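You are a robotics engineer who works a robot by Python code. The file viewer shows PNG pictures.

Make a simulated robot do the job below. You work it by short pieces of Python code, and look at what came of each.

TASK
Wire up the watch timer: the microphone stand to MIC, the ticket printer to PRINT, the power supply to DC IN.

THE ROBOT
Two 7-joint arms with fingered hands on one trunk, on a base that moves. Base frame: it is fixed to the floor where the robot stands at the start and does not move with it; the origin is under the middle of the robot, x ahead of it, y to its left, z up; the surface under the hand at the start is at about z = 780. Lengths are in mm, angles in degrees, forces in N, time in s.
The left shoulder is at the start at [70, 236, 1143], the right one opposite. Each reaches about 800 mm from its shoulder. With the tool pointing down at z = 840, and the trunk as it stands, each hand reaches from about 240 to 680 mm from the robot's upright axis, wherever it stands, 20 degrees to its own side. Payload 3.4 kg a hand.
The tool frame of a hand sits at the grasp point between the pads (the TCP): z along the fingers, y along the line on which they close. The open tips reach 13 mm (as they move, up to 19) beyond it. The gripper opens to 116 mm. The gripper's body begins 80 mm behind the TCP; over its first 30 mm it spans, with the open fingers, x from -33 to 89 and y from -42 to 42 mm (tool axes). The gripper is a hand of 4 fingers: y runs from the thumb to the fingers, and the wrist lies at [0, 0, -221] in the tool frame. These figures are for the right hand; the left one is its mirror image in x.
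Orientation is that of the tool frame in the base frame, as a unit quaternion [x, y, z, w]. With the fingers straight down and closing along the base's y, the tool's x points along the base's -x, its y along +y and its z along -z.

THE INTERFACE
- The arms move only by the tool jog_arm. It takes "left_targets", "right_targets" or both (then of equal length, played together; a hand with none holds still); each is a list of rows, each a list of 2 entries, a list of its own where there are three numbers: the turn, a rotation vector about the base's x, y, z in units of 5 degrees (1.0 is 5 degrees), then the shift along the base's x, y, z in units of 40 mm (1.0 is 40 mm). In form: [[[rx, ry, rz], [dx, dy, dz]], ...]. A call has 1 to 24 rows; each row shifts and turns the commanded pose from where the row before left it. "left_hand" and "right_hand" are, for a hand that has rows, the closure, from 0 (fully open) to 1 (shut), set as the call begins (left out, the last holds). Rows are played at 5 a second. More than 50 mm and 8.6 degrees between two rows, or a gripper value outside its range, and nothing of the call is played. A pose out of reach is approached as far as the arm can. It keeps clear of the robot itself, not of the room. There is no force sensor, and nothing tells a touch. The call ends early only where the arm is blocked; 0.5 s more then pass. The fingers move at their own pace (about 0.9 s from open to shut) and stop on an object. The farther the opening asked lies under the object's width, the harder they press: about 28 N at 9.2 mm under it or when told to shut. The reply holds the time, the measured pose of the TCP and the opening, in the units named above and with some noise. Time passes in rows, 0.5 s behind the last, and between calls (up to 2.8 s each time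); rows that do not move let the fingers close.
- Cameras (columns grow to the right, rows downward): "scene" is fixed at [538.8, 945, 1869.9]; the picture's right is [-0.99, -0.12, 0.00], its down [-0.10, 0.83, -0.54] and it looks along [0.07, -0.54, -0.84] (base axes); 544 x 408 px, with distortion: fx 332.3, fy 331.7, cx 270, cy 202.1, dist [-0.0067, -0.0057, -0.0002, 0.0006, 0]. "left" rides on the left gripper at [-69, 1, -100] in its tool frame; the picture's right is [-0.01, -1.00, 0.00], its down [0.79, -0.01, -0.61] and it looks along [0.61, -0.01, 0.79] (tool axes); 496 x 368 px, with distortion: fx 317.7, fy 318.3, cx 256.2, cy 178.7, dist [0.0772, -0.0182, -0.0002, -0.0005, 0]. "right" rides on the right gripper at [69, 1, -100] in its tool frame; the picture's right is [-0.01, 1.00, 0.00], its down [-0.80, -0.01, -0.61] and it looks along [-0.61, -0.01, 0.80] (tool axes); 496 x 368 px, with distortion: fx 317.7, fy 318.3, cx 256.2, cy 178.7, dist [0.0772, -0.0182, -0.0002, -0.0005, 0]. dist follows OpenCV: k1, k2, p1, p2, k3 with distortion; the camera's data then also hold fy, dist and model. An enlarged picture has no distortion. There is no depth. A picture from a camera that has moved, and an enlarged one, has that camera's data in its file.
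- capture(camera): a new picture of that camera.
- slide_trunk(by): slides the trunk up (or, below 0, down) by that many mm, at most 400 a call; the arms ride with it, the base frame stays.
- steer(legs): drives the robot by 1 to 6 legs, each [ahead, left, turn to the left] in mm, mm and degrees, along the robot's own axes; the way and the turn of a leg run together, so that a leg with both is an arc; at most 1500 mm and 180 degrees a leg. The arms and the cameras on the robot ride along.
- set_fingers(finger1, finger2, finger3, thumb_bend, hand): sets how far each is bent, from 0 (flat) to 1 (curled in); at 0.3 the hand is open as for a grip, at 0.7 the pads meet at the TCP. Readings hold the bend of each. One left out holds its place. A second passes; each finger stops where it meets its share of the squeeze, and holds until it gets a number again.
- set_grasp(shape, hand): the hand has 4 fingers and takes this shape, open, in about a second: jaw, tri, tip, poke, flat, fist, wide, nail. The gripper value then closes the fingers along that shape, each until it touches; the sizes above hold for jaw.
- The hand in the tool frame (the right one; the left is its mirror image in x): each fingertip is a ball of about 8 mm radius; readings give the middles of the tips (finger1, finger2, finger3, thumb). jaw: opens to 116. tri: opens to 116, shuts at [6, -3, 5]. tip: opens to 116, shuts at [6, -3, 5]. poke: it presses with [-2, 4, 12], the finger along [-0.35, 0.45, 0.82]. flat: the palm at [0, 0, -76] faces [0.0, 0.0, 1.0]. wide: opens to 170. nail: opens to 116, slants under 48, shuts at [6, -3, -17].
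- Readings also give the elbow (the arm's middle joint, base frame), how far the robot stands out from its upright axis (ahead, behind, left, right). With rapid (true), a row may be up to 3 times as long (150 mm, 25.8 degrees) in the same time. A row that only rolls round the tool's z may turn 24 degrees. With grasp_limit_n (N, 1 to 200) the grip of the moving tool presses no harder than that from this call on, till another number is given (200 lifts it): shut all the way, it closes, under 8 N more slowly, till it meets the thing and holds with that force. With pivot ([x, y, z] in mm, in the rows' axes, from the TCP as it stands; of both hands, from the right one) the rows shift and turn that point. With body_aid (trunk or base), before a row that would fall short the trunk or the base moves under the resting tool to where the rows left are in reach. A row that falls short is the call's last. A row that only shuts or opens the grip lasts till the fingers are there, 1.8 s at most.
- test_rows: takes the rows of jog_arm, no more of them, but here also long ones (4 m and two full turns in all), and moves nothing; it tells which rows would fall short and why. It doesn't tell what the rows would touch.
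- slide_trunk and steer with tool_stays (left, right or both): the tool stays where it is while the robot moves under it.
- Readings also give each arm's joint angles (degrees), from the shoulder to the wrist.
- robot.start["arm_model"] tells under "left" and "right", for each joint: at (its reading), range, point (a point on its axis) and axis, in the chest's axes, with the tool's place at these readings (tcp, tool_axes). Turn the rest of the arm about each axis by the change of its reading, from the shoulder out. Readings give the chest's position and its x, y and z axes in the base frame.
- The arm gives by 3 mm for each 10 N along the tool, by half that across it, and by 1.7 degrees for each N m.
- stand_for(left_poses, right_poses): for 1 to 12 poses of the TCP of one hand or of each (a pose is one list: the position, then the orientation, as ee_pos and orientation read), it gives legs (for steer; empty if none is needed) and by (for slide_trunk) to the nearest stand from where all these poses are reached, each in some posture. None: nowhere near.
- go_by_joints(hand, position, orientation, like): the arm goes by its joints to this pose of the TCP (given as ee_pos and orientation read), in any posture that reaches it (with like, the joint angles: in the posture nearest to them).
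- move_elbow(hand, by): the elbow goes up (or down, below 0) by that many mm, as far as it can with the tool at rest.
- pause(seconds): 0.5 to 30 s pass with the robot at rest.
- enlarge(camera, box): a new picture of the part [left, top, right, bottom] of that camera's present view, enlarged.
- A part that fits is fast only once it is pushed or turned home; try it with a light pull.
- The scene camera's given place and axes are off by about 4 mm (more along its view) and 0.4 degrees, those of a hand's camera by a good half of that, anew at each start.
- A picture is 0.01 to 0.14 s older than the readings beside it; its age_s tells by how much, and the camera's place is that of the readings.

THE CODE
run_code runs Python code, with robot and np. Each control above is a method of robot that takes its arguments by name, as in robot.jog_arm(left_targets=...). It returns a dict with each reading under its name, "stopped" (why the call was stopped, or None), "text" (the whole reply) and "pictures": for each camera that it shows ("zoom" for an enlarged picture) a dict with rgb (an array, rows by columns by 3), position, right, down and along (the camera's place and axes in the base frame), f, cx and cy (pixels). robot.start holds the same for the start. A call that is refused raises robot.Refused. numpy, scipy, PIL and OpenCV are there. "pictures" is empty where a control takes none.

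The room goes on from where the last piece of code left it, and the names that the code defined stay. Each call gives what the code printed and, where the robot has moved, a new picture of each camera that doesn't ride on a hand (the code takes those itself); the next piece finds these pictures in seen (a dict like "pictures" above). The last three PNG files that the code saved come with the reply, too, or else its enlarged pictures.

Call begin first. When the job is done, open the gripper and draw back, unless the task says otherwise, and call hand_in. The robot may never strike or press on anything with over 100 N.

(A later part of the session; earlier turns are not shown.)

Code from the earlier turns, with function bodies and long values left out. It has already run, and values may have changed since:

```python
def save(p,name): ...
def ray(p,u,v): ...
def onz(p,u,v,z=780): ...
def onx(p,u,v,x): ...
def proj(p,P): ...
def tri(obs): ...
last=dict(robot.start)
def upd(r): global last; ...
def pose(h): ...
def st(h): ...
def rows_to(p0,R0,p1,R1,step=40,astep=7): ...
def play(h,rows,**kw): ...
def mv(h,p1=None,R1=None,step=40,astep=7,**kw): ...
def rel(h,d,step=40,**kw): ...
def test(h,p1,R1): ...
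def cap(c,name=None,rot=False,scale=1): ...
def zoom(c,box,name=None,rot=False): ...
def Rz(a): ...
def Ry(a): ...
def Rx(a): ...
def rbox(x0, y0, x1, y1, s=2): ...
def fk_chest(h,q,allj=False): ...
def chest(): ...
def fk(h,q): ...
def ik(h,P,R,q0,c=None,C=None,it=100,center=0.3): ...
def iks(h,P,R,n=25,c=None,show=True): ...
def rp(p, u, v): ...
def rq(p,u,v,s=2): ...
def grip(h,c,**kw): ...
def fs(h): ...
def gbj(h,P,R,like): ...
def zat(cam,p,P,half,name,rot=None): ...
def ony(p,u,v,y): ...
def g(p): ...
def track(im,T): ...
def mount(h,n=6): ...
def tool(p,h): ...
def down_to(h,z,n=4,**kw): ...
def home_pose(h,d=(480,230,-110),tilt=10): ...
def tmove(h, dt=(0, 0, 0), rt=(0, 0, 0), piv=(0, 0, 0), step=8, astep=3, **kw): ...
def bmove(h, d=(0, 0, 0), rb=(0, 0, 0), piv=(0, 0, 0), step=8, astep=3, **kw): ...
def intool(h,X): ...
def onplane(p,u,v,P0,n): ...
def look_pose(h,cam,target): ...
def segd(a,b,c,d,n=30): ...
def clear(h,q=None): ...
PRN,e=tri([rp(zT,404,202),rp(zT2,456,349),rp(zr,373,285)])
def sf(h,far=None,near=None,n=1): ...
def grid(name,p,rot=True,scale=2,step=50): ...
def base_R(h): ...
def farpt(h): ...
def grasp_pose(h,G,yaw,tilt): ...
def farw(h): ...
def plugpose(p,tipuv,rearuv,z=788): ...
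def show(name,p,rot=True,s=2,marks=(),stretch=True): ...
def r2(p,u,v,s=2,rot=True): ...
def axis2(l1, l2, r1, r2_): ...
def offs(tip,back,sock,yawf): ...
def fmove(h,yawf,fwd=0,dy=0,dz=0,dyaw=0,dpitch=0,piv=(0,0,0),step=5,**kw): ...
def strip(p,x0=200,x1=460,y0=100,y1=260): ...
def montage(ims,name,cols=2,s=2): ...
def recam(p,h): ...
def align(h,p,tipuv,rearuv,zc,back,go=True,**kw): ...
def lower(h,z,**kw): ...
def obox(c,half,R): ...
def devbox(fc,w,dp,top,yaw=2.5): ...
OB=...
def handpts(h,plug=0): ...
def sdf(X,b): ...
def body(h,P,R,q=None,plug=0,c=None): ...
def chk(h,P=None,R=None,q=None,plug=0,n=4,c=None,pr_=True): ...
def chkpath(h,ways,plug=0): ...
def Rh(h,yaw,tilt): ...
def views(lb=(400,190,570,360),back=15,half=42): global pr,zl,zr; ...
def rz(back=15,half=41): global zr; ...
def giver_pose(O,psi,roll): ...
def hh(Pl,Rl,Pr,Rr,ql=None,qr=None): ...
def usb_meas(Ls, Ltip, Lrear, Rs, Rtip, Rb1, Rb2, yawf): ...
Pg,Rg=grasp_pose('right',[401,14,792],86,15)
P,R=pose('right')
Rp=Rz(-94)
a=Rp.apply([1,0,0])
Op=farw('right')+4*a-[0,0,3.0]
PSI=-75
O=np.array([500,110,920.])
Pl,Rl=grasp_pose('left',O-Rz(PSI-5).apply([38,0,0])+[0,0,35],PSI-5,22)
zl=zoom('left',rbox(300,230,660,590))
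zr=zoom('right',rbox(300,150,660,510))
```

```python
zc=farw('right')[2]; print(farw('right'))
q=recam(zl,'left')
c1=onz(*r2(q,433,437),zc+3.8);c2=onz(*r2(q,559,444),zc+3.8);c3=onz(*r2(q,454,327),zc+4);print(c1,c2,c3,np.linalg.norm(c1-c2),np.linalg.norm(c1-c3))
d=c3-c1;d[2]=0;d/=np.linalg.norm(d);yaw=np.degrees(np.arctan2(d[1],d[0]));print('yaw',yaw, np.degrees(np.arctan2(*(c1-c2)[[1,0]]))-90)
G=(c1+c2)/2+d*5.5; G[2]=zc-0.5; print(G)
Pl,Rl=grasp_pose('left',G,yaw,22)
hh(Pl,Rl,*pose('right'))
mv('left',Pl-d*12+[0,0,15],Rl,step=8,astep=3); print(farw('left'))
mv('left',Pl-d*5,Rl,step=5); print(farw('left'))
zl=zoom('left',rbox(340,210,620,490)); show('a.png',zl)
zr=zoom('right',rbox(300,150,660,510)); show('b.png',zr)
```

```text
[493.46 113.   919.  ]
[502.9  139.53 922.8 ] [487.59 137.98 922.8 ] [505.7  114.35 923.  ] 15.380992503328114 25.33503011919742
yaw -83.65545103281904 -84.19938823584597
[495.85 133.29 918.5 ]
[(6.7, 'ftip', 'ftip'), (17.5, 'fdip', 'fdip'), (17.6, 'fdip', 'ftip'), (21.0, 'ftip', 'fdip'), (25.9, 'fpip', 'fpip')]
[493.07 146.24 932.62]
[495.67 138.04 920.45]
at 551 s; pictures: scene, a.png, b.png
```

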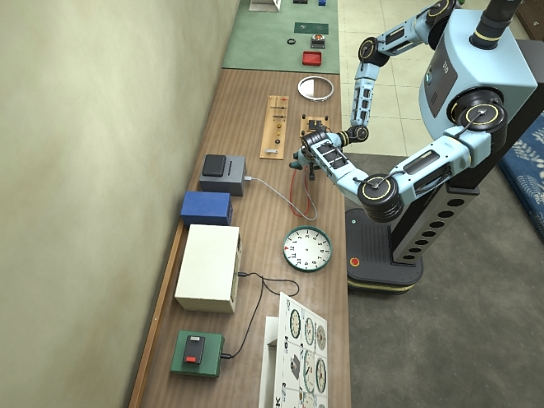

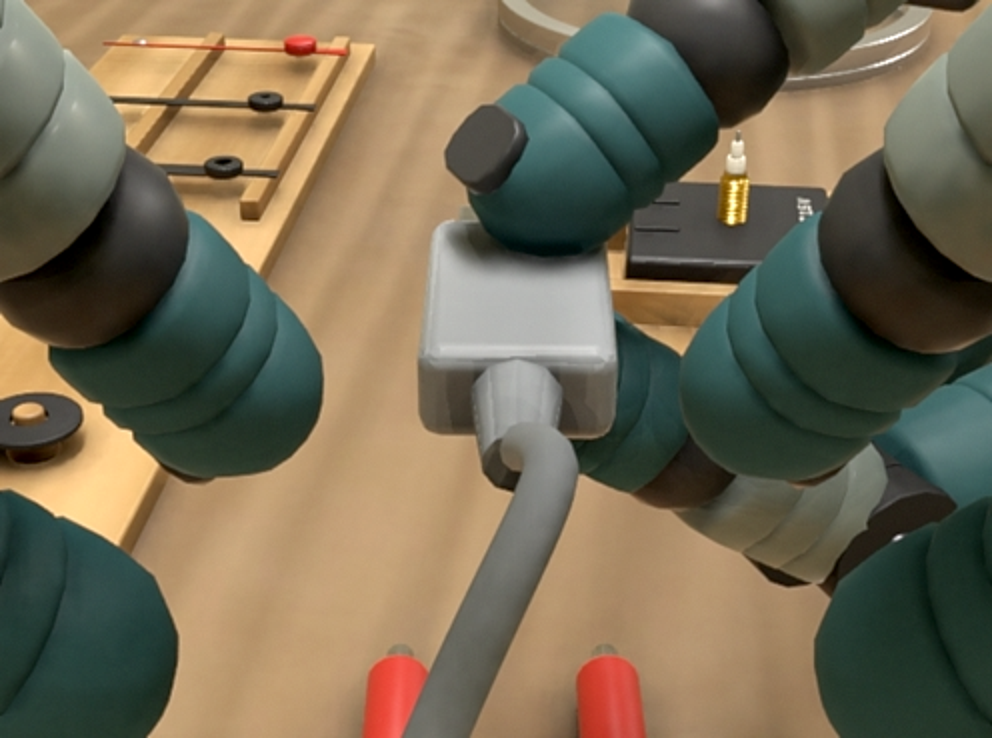

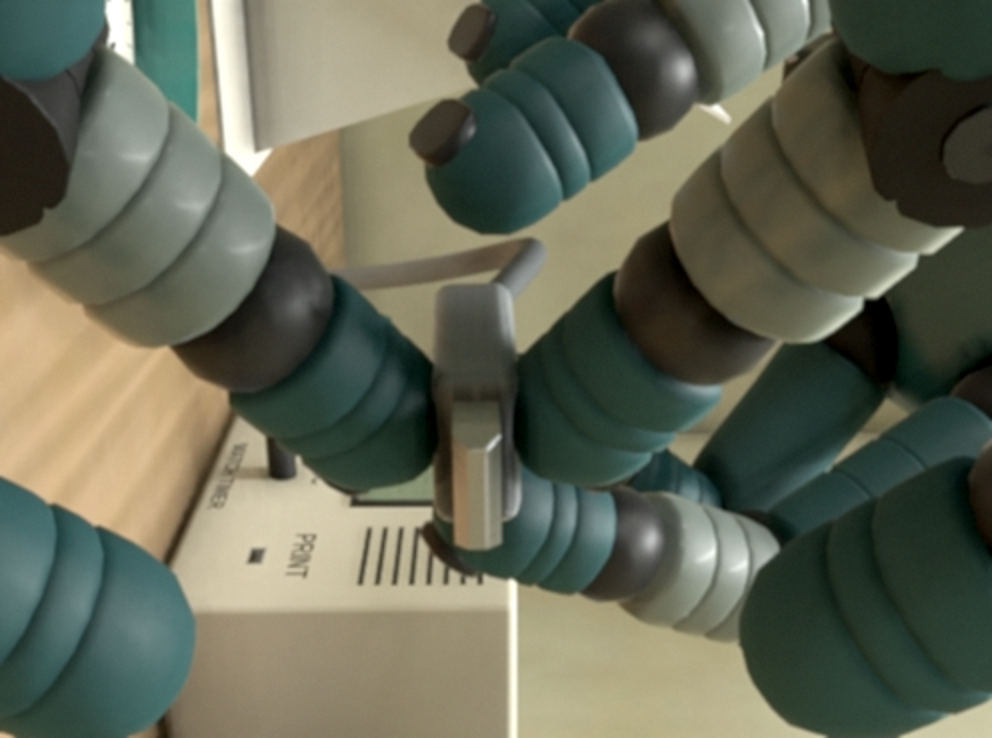

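```python
fmove('left',yaw,7,-1.2,-3.6,step=3,grasp_limit_n=200)
zl=zoom('left',rbox(340,210,620,490)); show('a.png',zl)
zr=zoom('right',rbox(300,150,660,510)); show('b.png',zr)
```

```text
at 552 s; pictures: scene, a.png, b.png
```

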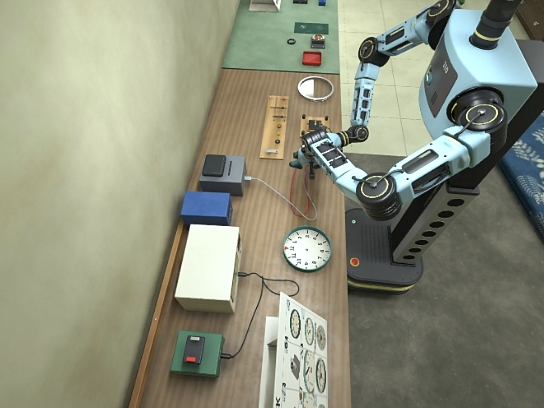

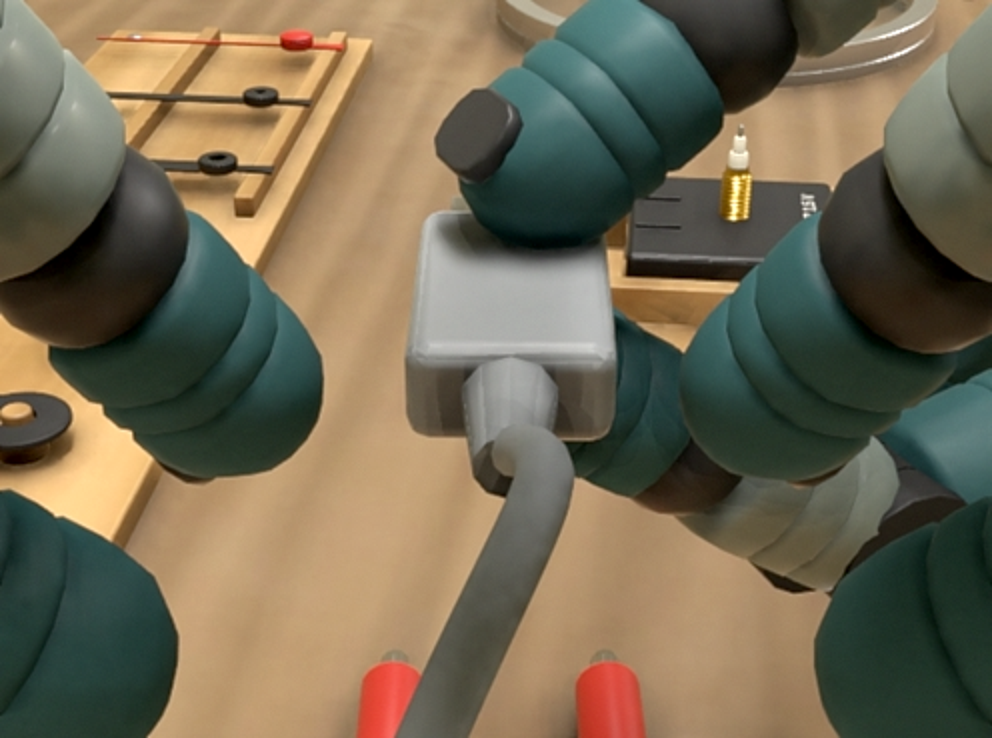

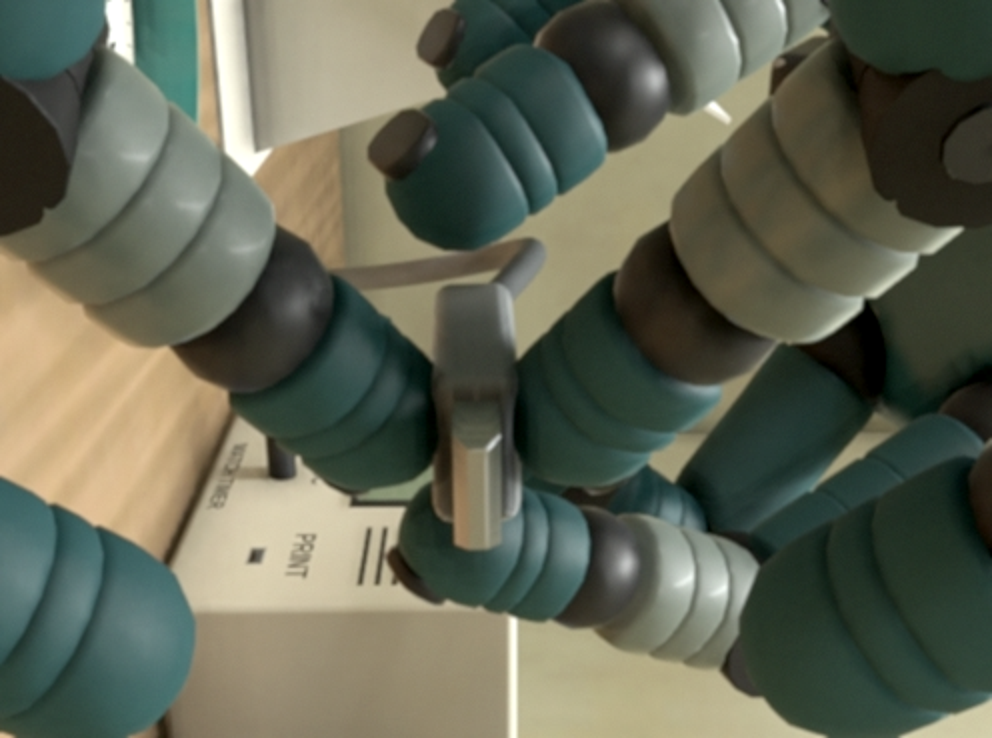

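```python
fmove('left',yaw,1,-0.7,0.3,step=3)
sf('left',far=0.74); fs('left')
zr=zoom('right',rbox(300,150,660,510)); show('b.png',zr)
sf('right',far=0.6)
tmove('right',[15,0,-45],step=10)
zl=zoom('left',rbox(340,210,620,490)); show('a.png',zl)
mv('right',[470,-70,940],Rh('right',70,30),step=20,astep=7)
sf('right',far=0.3,near=0.3); st('left')
```

```text
left fingers gap 39.5 bend [0.59, 0.66, 0.66, 0.48] tips [[-18.8, 26.4, -13.9], [18.5, 14.6, 4.2], [19.3, -14.1, 3.7], [-18.9, -26.4, -14.3]]
left t 561.6 pos [493.4 148.  914.1] x [ 0.1  -0.92  0.37] y [-0.99 -0.11  0.  ] z [ 0.04 -0.37 -0.93] gap 39.5 
  J [63.4, 35.3, -93.6, 95.0, 74.9, -53.1, -113.8] elbow [330.6, 477.3, 1215.2] base [45.0, 105.7, -0.1] chestz 1325.9
at 562 s; pictures: scene, b.png, a.png
```

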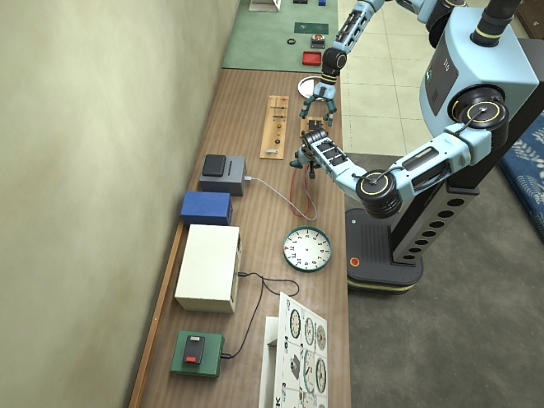

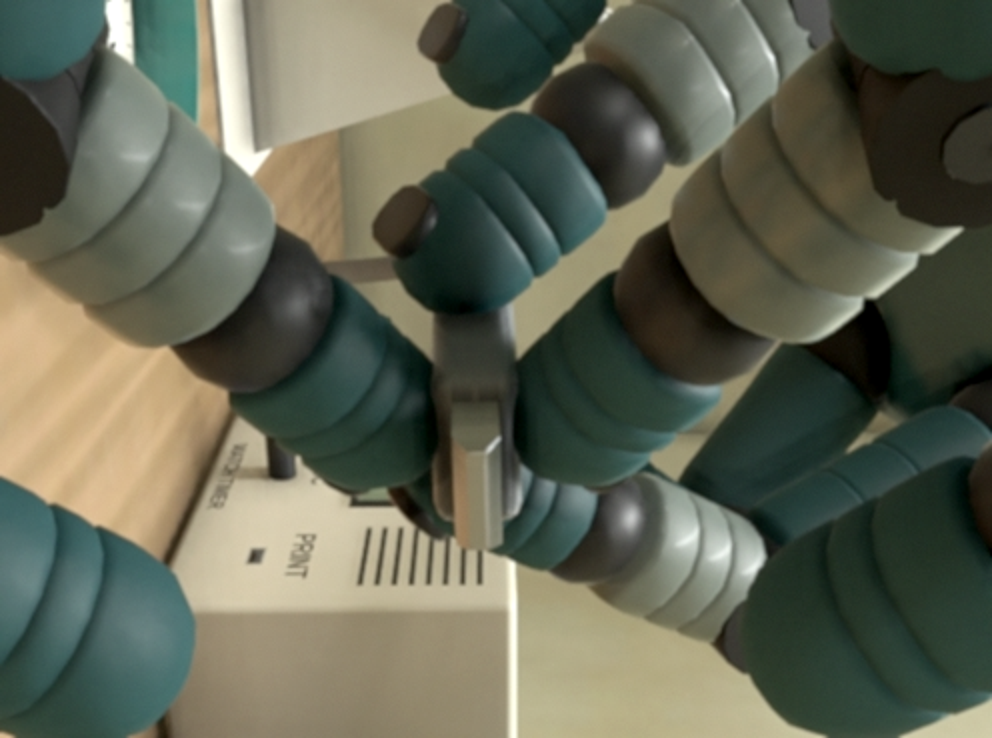

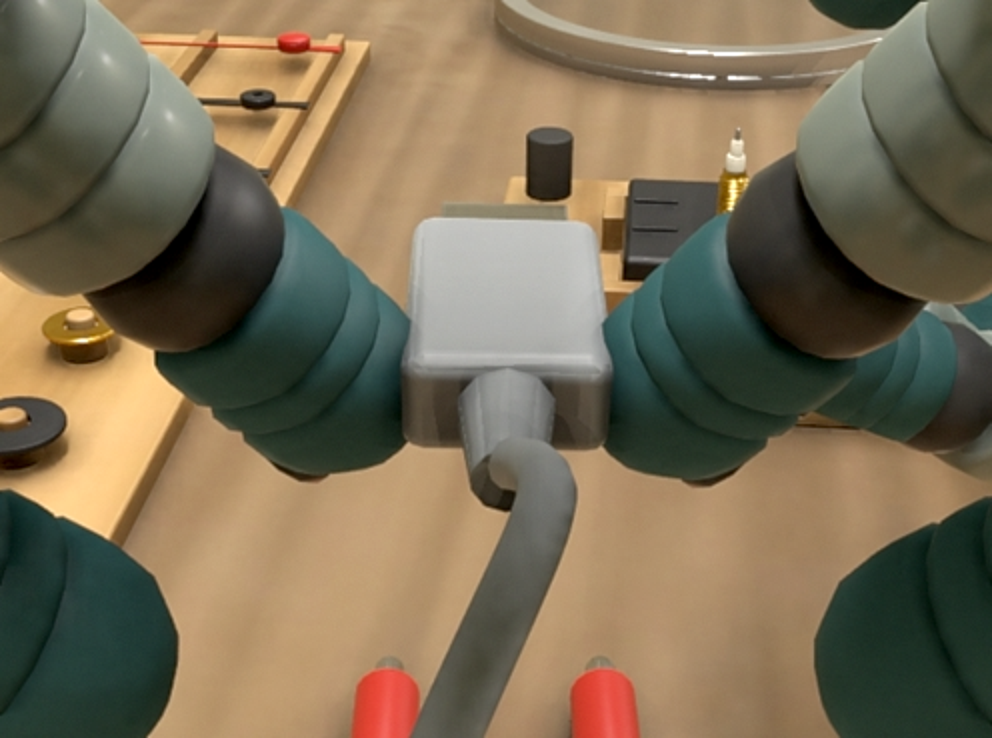

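```python
OB['printer']=devbox((732,174),132,140,890); OB['plugA']=obox([668,568,824],[26,8,12],Rz(2.5))
rel('left',[0,20,50],step=15)
upd(robot.steer(legs=[[165,100,0]])); upd(robot.pause(seconds=0.5))
YF=2.6; sk=PRN+[-1.5,-0.5,1]
Pg,Rg=grasp_pose('left',sk-Rz(YF).apply([44,0,0]),YF,22); chk('left',Pg,Rg,plug=31)
mv('left',Pg+[-30,-60,110],Rg,step=20,astep=6); mv('left',Pg+[-10,0,40],Rg,step=15); mv('left',Pg,Rg,step=10); chk('left')
Pv,Rv=look_pose('right',[638,225,895],sk+[-10,0,0]); print(Pv); chk('right',Pv,Rv); hh(*pose('left'),Pv,Rv)
mv('right',Pv+[0,-40,40],Rv,step=25); mv('right',Pv,Rv,step=20); pr=cap('right','c.png',rot=True,scale=2)
views((390,200,570,400),15,41)
```

```text
[(11, 'timer', 'plug'), (20, 'plugA', 'fpip'), (31, 'plugA', 'fdip'), (32, 'timer', 'ftip')]
[(20, 'plugA', 'fpip'), (31, 'plugA', 'fdip'), (33, 'timer', 'ftip'), (34, 'plugA', 'npip')]
[660.04 338.17 856.68]
[(35, 'printer', 'npip'), (39, 'printer', 'nprox'), (39, 'psu', 'npip'), (45, 'psu', 'fpip')]
[(58.0, 'npip', 'fdip'), (58.4, 'npip', 'ftip'), (58.7, 'fpip', 'ftip'), (65.9, 'fpip', 'fdip'), (69.2, 'npip', 'fpip')]
at 578 s; pictures: scene, c.png, a.png, b.png
```

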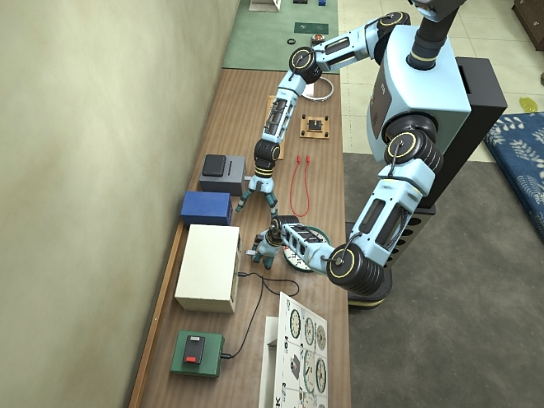

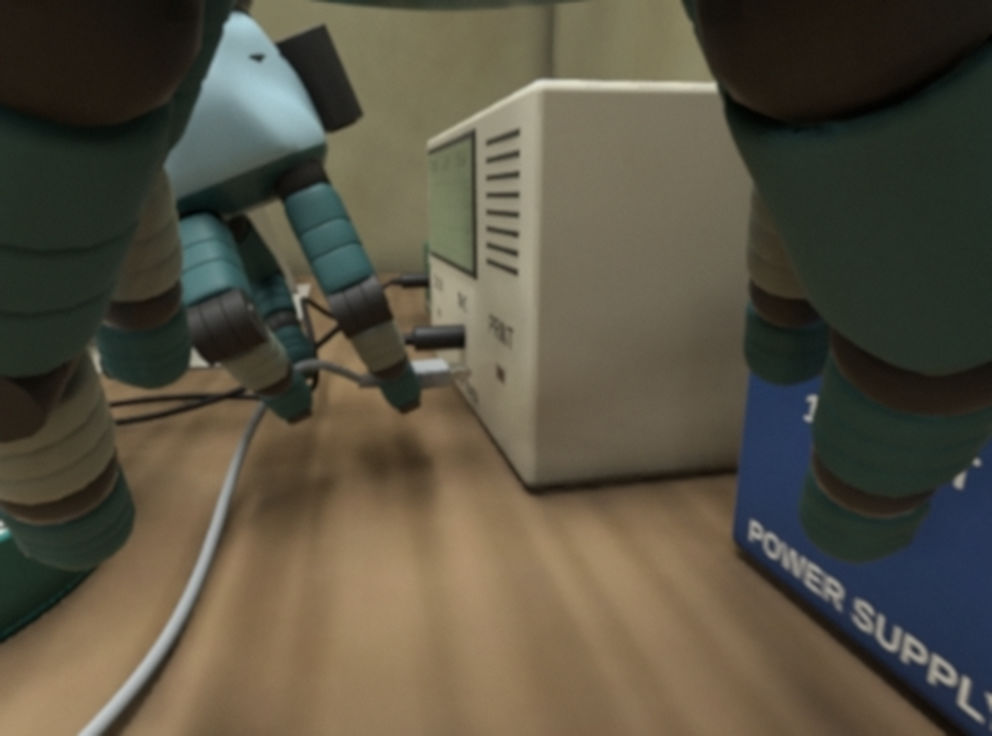

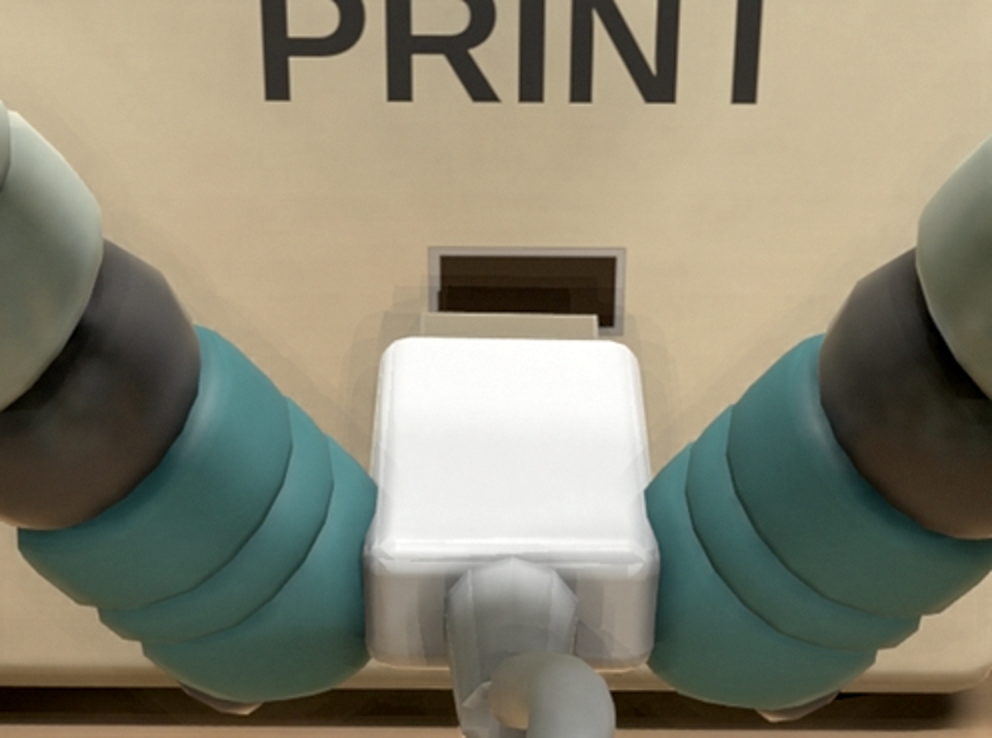

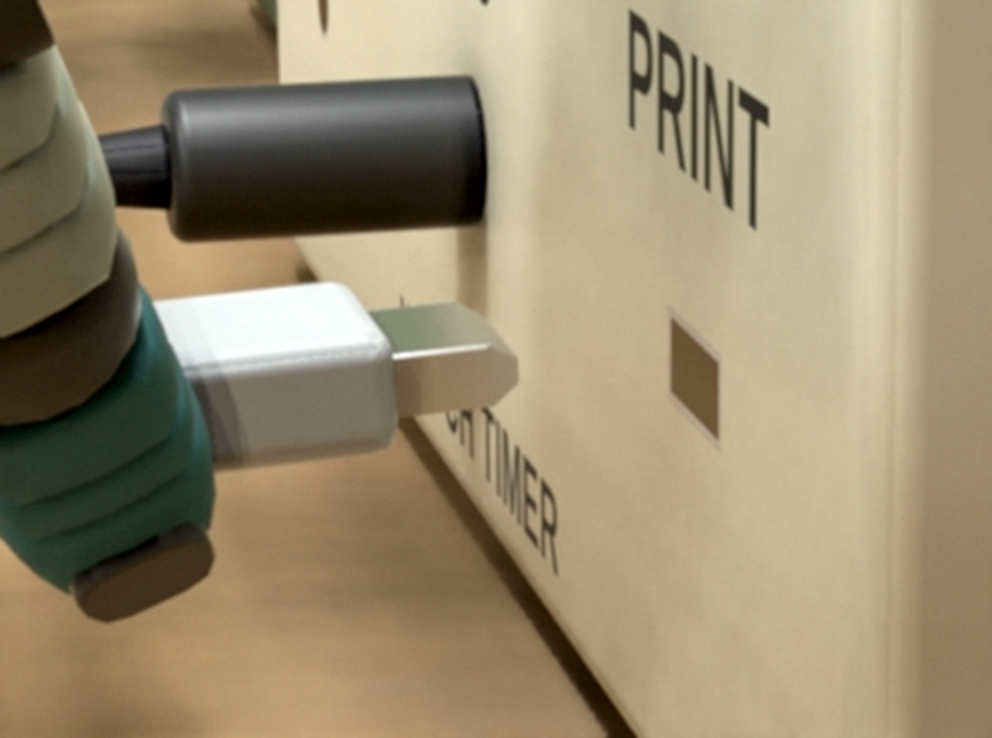

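```python
a=onz(*r2(zl,10,686),784);b=onz(*r2(zl,950,693),784);print('face yaw',np.degrees(np.arctan2((b-a)[0],(a-b)[1])))
YF=2.2
o,t0,sk=usb_meas((527.5,290),(510,314),(512,556),(718,398),(517,372),(390,451),(217,468),YF)
tipT=intool('left',t0)
fmove('left',YF,o['gap']-2.5,o['dy'],o['dz'],-o['yaw']*0.7,-o['pitch']*0.85,tipT,step=3)
views((400,220,570,390),10,41)
```

```text
face yaw 2.7747794539842197
[696.34 488.18 819.5 ] [682.11 488.77 821.91] {'gap': 14.2, 'dy': -1.14, 'dz': -2.41, 'yaw': 0.79, 'pitch': 1.76}
at 579 s; pictures: scene, a.png, b.png
```

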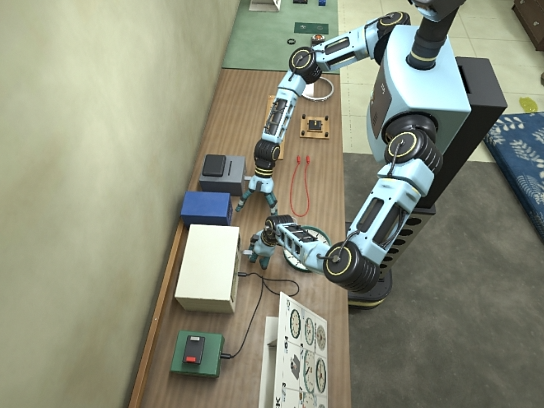

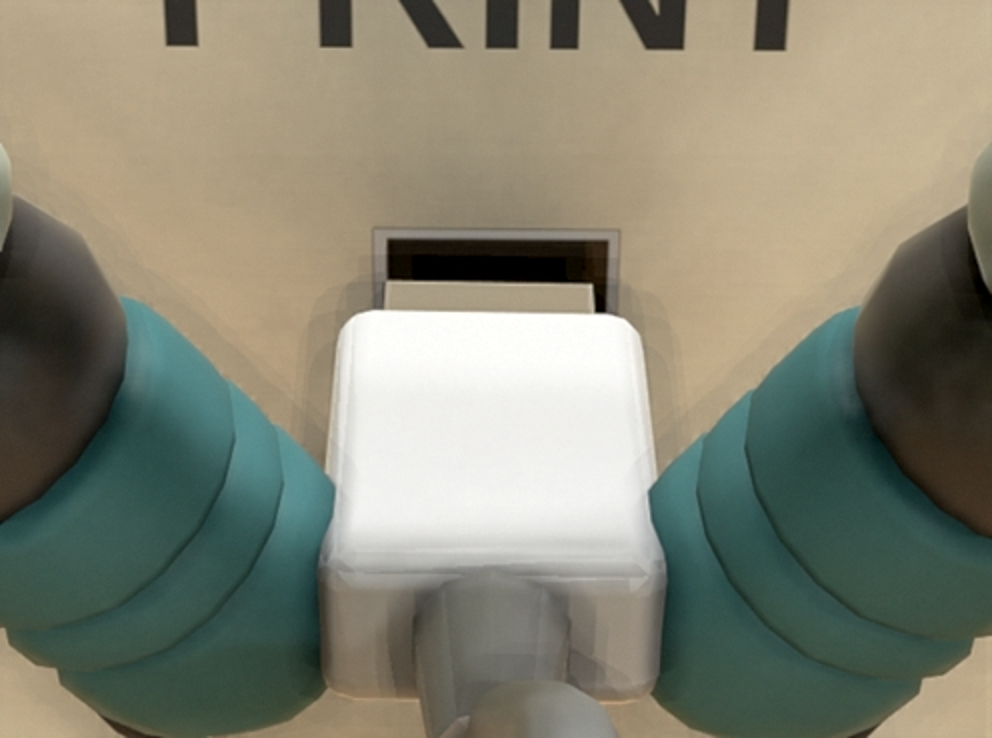

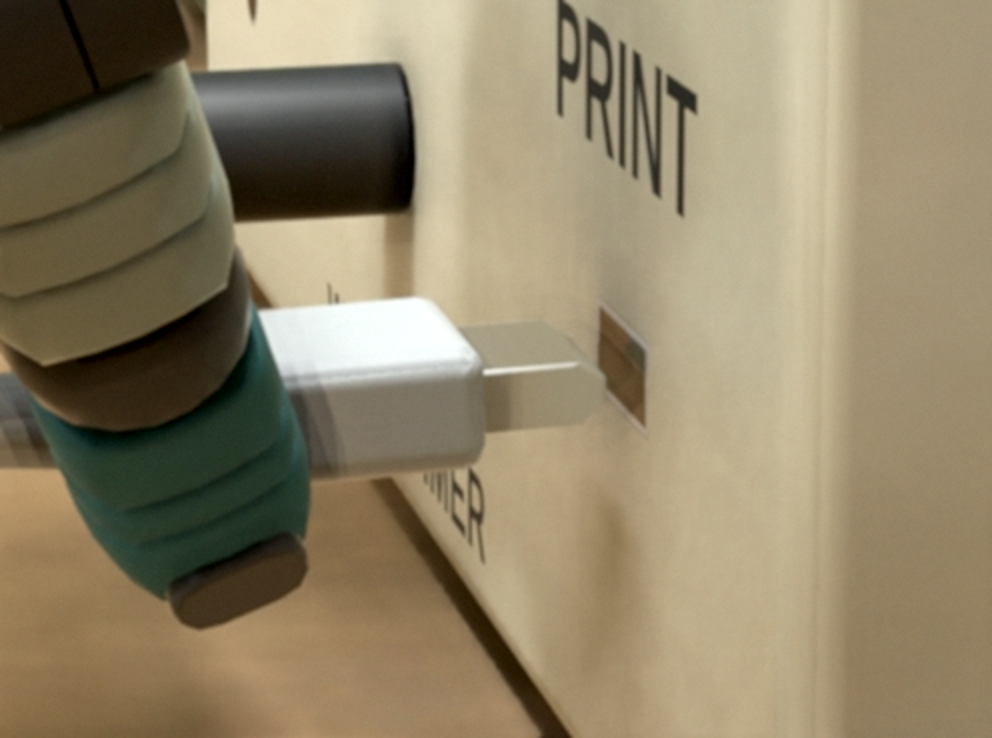

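```python
ims=[];iml=[]
for d,dy,dz in ((1.5,-0.45,0.5),(3,0,0)):
    fmove('left',YF,d,dy,dz,step=1.5); print(last['left_ee_pos'])
    ims.append(strip(rz(10),60,420,70,300)); iml.append(strip(zoom('left',rbox(400,220,570,390)),120,380,80,220))
montage(ims,'a.png',s=1.4); montage(iml,'b.png',s=2); fs('left')
```

```text
[646.4, 488.3, 815.2]
[649.7, 487.7, 816.3]
left fingers gap 39.5 bend [0.59, 0.66, 0.66, 0.48] tips [[-18.8, 26.4, -13.9], [18.5, 14.6, 4.2], [19.0, -13.0, 3.9], [-18.9, -26.4, -14.3]]
at 581 s; pictures: scene, a.png, b.png
```

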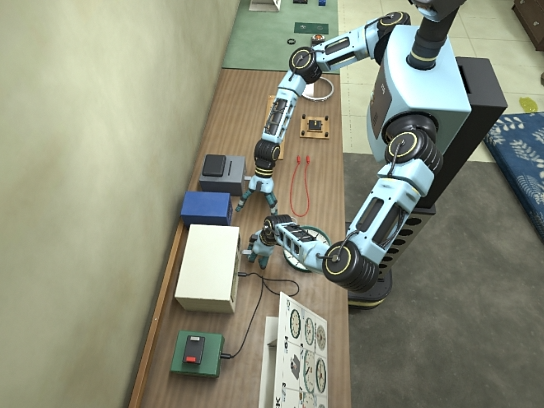

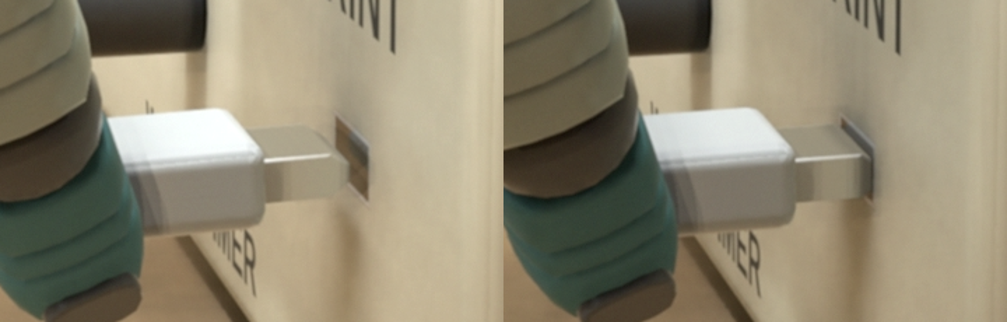

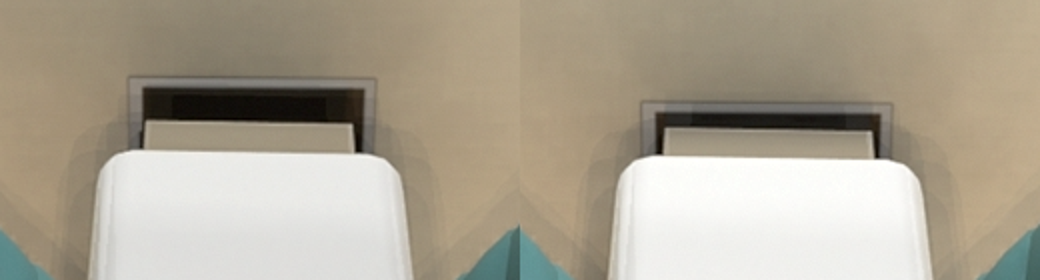

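```python
ims=[];iml=[]
for d,dy,dz in ((3,0,0.9),(3,0,0.2),(3,0,0),(2,0,0)):
    fmove('left',YF,d,dy,dz,step=1.5); print(last['left_ee_pos'])
    ims.append(strip(rz(10),60,420,70,300)); iml.append(strip(zoom('left',rbox(400,220,570,390)),70,430,60,369))
montage(ims,'a.png',s=1.4); montage(iml,'b.png',s=1.2); fs('left')
```

```text
[652.2, 487.0, 818.3]
[653.2, 487.6, 817.0]
[656.2, 487.1, 817.5]
[657.1, 488.1, 815.5]
left fingers gap 39.5 bend [0.59, 0.66, 0.67, 0.48] tips [[-18.8, 26.4, -13.9], [18.5, 14.6, 4.2], [19.0, -13.0, 3.9], [-18.9, -26.4, -14.3]]
at 584 s; pictures: scene, a.png, b.png
```

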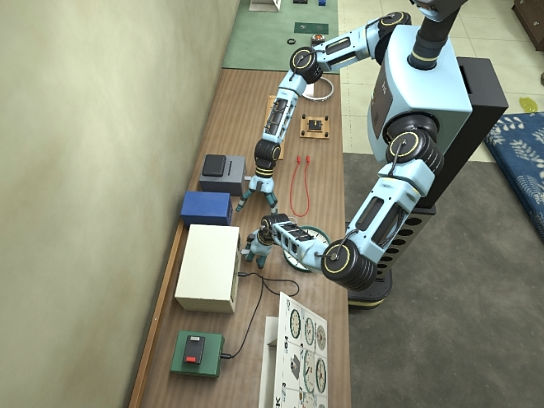

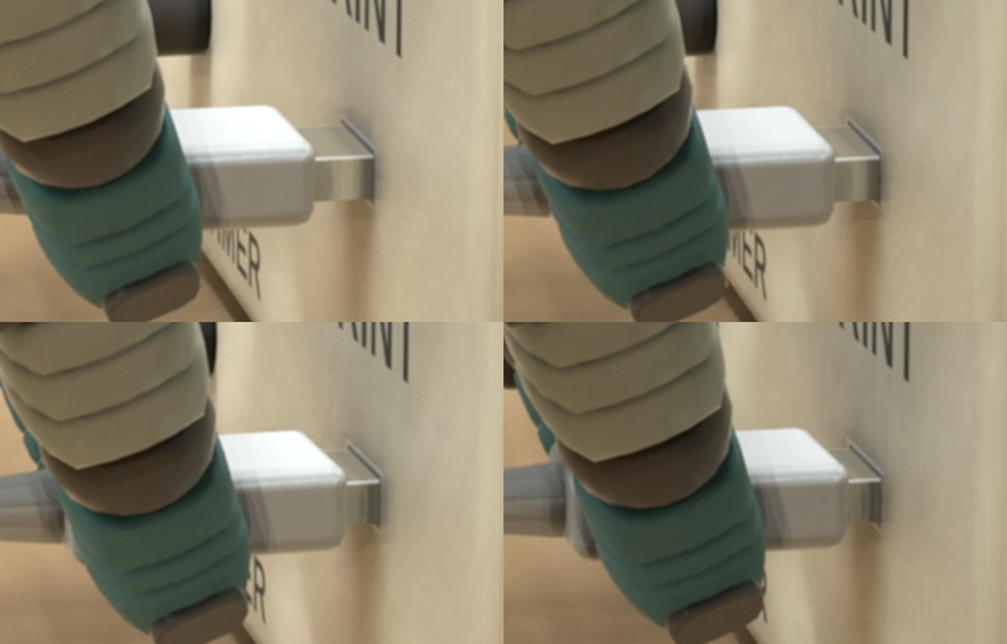

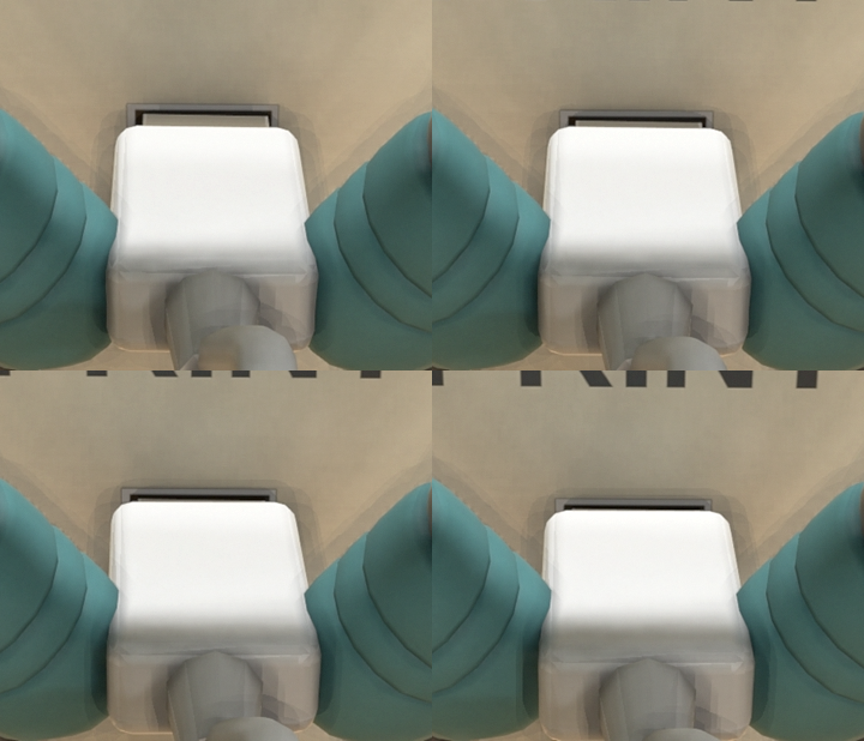

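```python
fmove('left',YF,-4,0,0,step=2)
sf('left',far=0.62)
fmove('left',YF,-18,0,0.5,step=4)
zl=zoom('left',rbox(380,200,590,420)); show('a.png',zl); show('b.png',rz(25,50))
```

```text
at 587 s; pictures: scene, a.png, b.png
```

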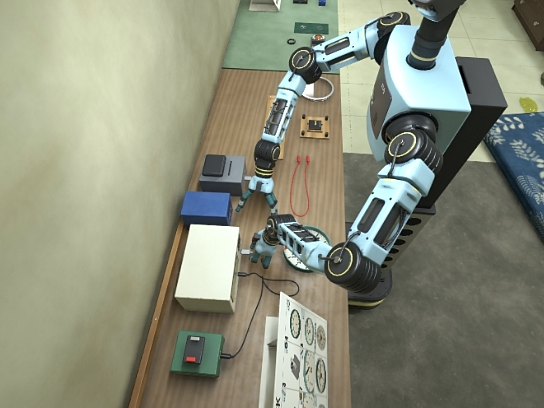

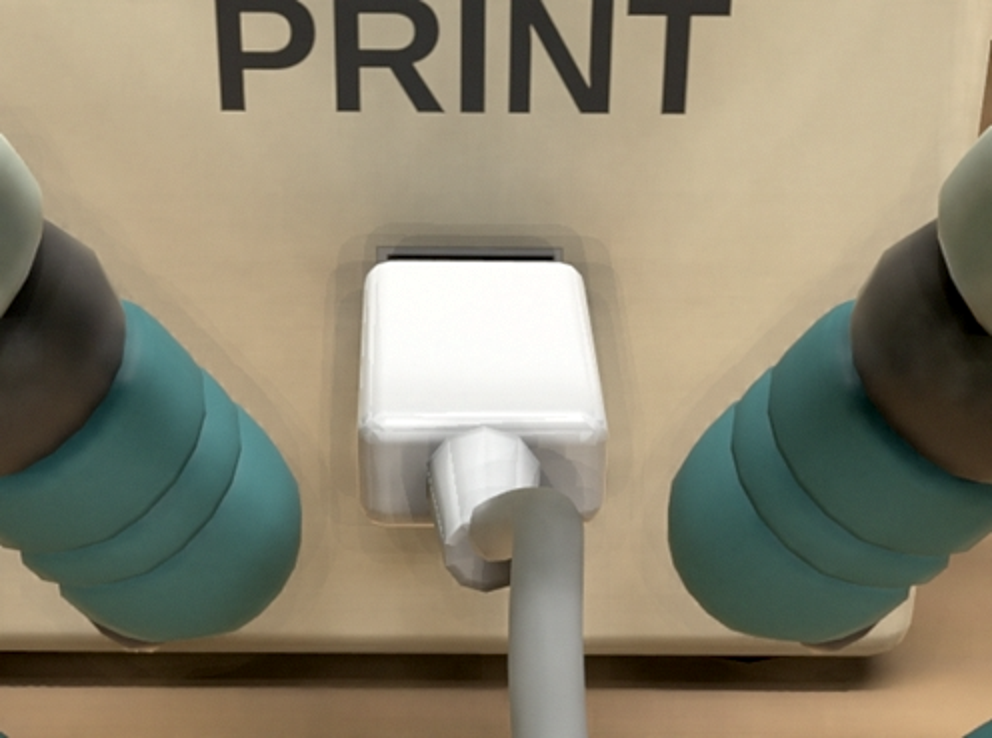

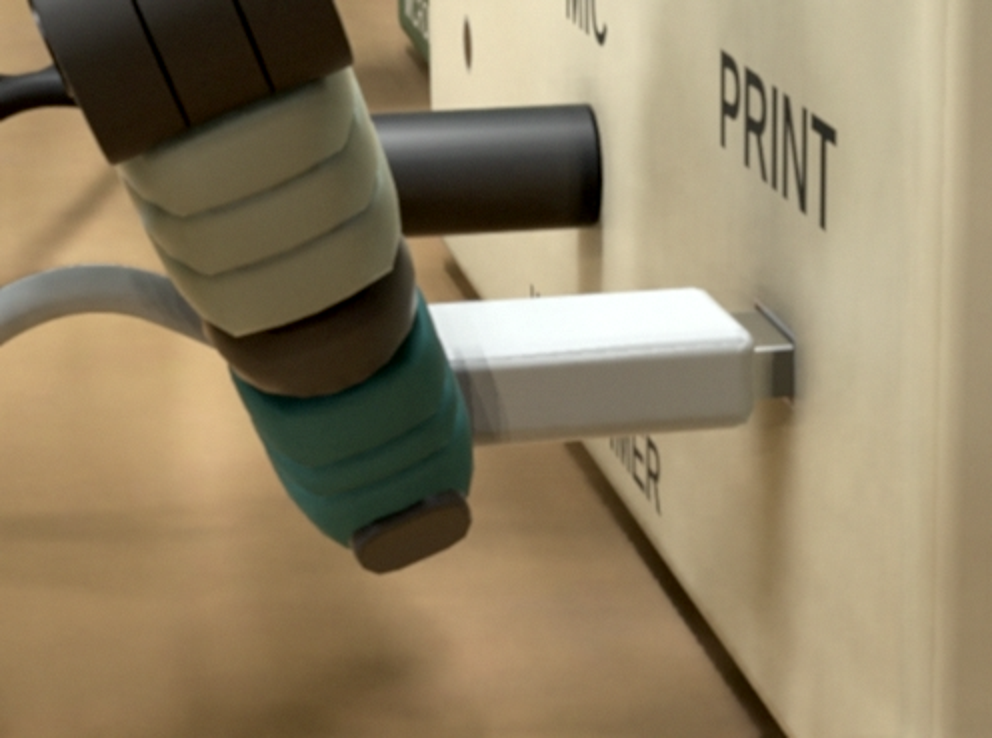

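```python
fmove('left',YF,-2.5,0,0.4,step=4)
sf('left',far=0.76); fs('left')
ims=[strip(rz(25,50),60,440,70,300)];iml=[strip(zoom('left',rbox(380,200,590,420)),70,430,60,369)]
for d,dy,dz in ((4,0,0),(3,0,0),(3,0,0)):
    fmove('left',YF,d,dy,dz,step=1.5); print(last['left_ee_pos'])
    ims.append(strip(rz(25,50),60,440,70,300)); iml.append(strip(zoom('left',rbox(380,200,590,420)),70,430,60,369))
montage(ims,'a.png',s=1.4); montage(iml,'b.png',s=1.2); fs('left')
```

```text
left fingers gap 39.5 bend [0.59, 0.7, 0.71, 0.48] tips [[-18.8, 26.4, -13.9], [18.7, 8.9, 2.1], [19.8, -8.2, 1.9], [-18.9, -26.4, -14.3]]
[638.4, 485.8, 817.6]
[640.2, 485.0, 816.9]
[642.1, 485.6, 818.8]
left fingers gap 39.5 bend [0.59, 0.7, 0.71, 0.48] tips [[-18.8, 26.4, -13.9], [18.7, 8.9, 2.1], [19.8, -8.2, 1.9], [-18.9, -26.4, -14.3]]
at 592 s; pictures: scene, a.png, b.png
```

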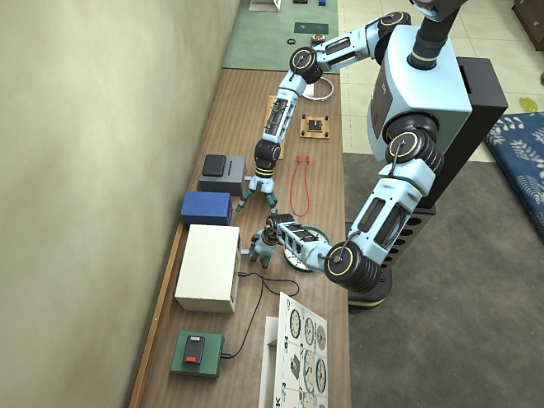

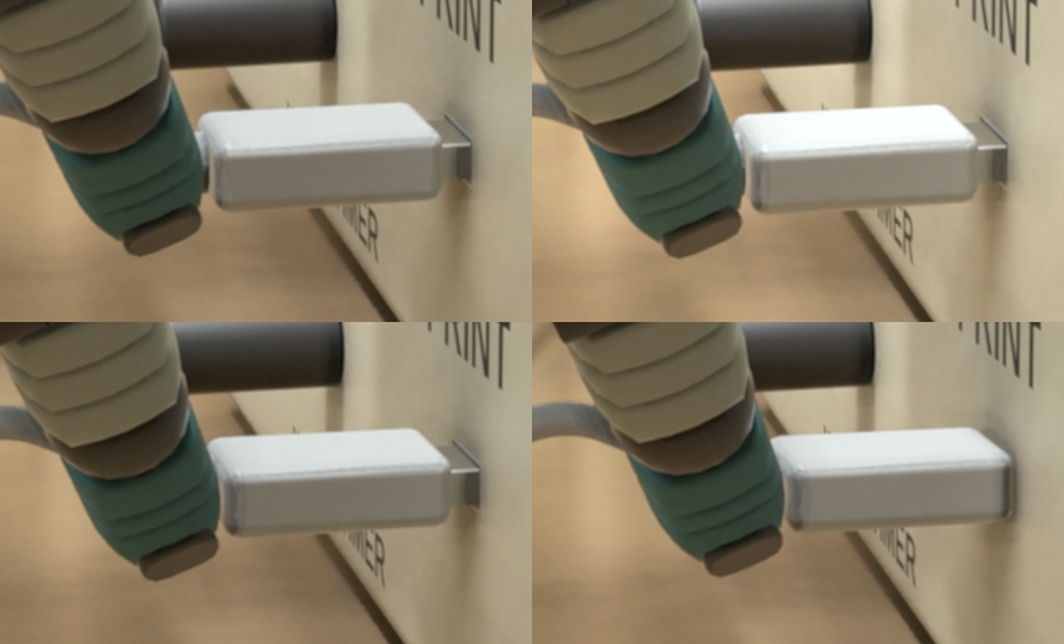

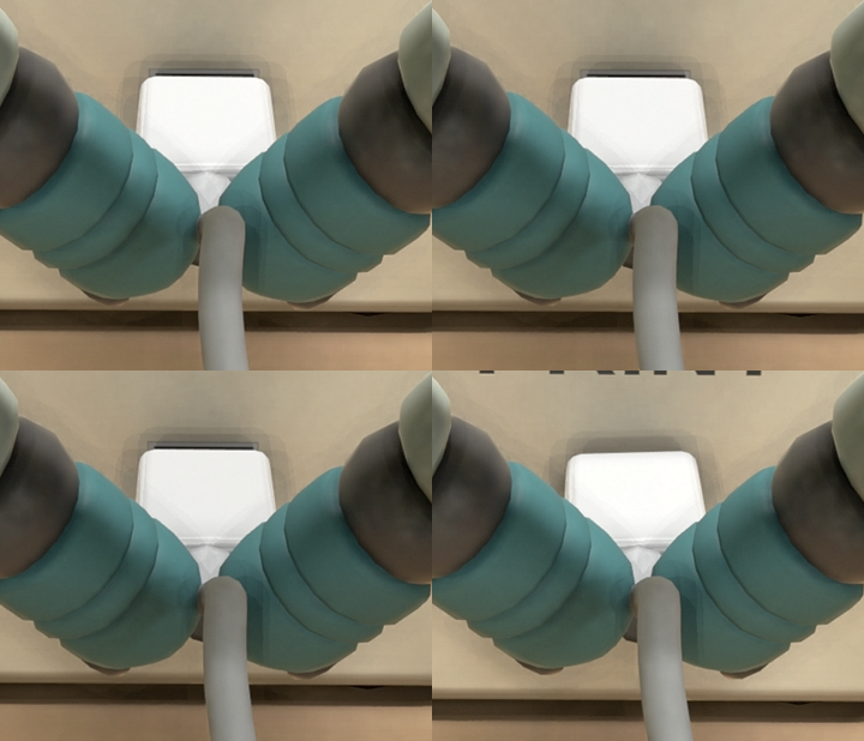

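```python
ims=[]
for d in (1.2,1.2):
    fmove('left',YF,d,0.2,0,step=1.5); print(last['left_ee_pos']); ims.append(strip(rz(25,50),60,440,70,300))
fmove('left',YF,-5,0,0,step=2); ims.append(strip(rz(25,50),60,440,70,300))
sf('left',far=0.6)
fmove('left',YF,-5,0,25,step=6); fmove('left',YF,-20,0,70,step=15); ims.append(strip(rz(25,50),60,440,70,300))
montage(ims,'a.png',s=1.4); show('b.png',rz(15))
mv('right',[600,120,980],Rh('right',80,20),step=30)
mv('left',[600,420,1020],Rh('left',-20,5),step=30)
upd(robot.steer(legs=[[-130,-100,0]]))
z6=zoom('scene',[225,140,345,300],'c.png')
```

```text
[643.1, 486.5, 817.9]
[643.8, 487.6, 818.2]
at 604 s; pictures: scene, a.png, b.png, c.png
```

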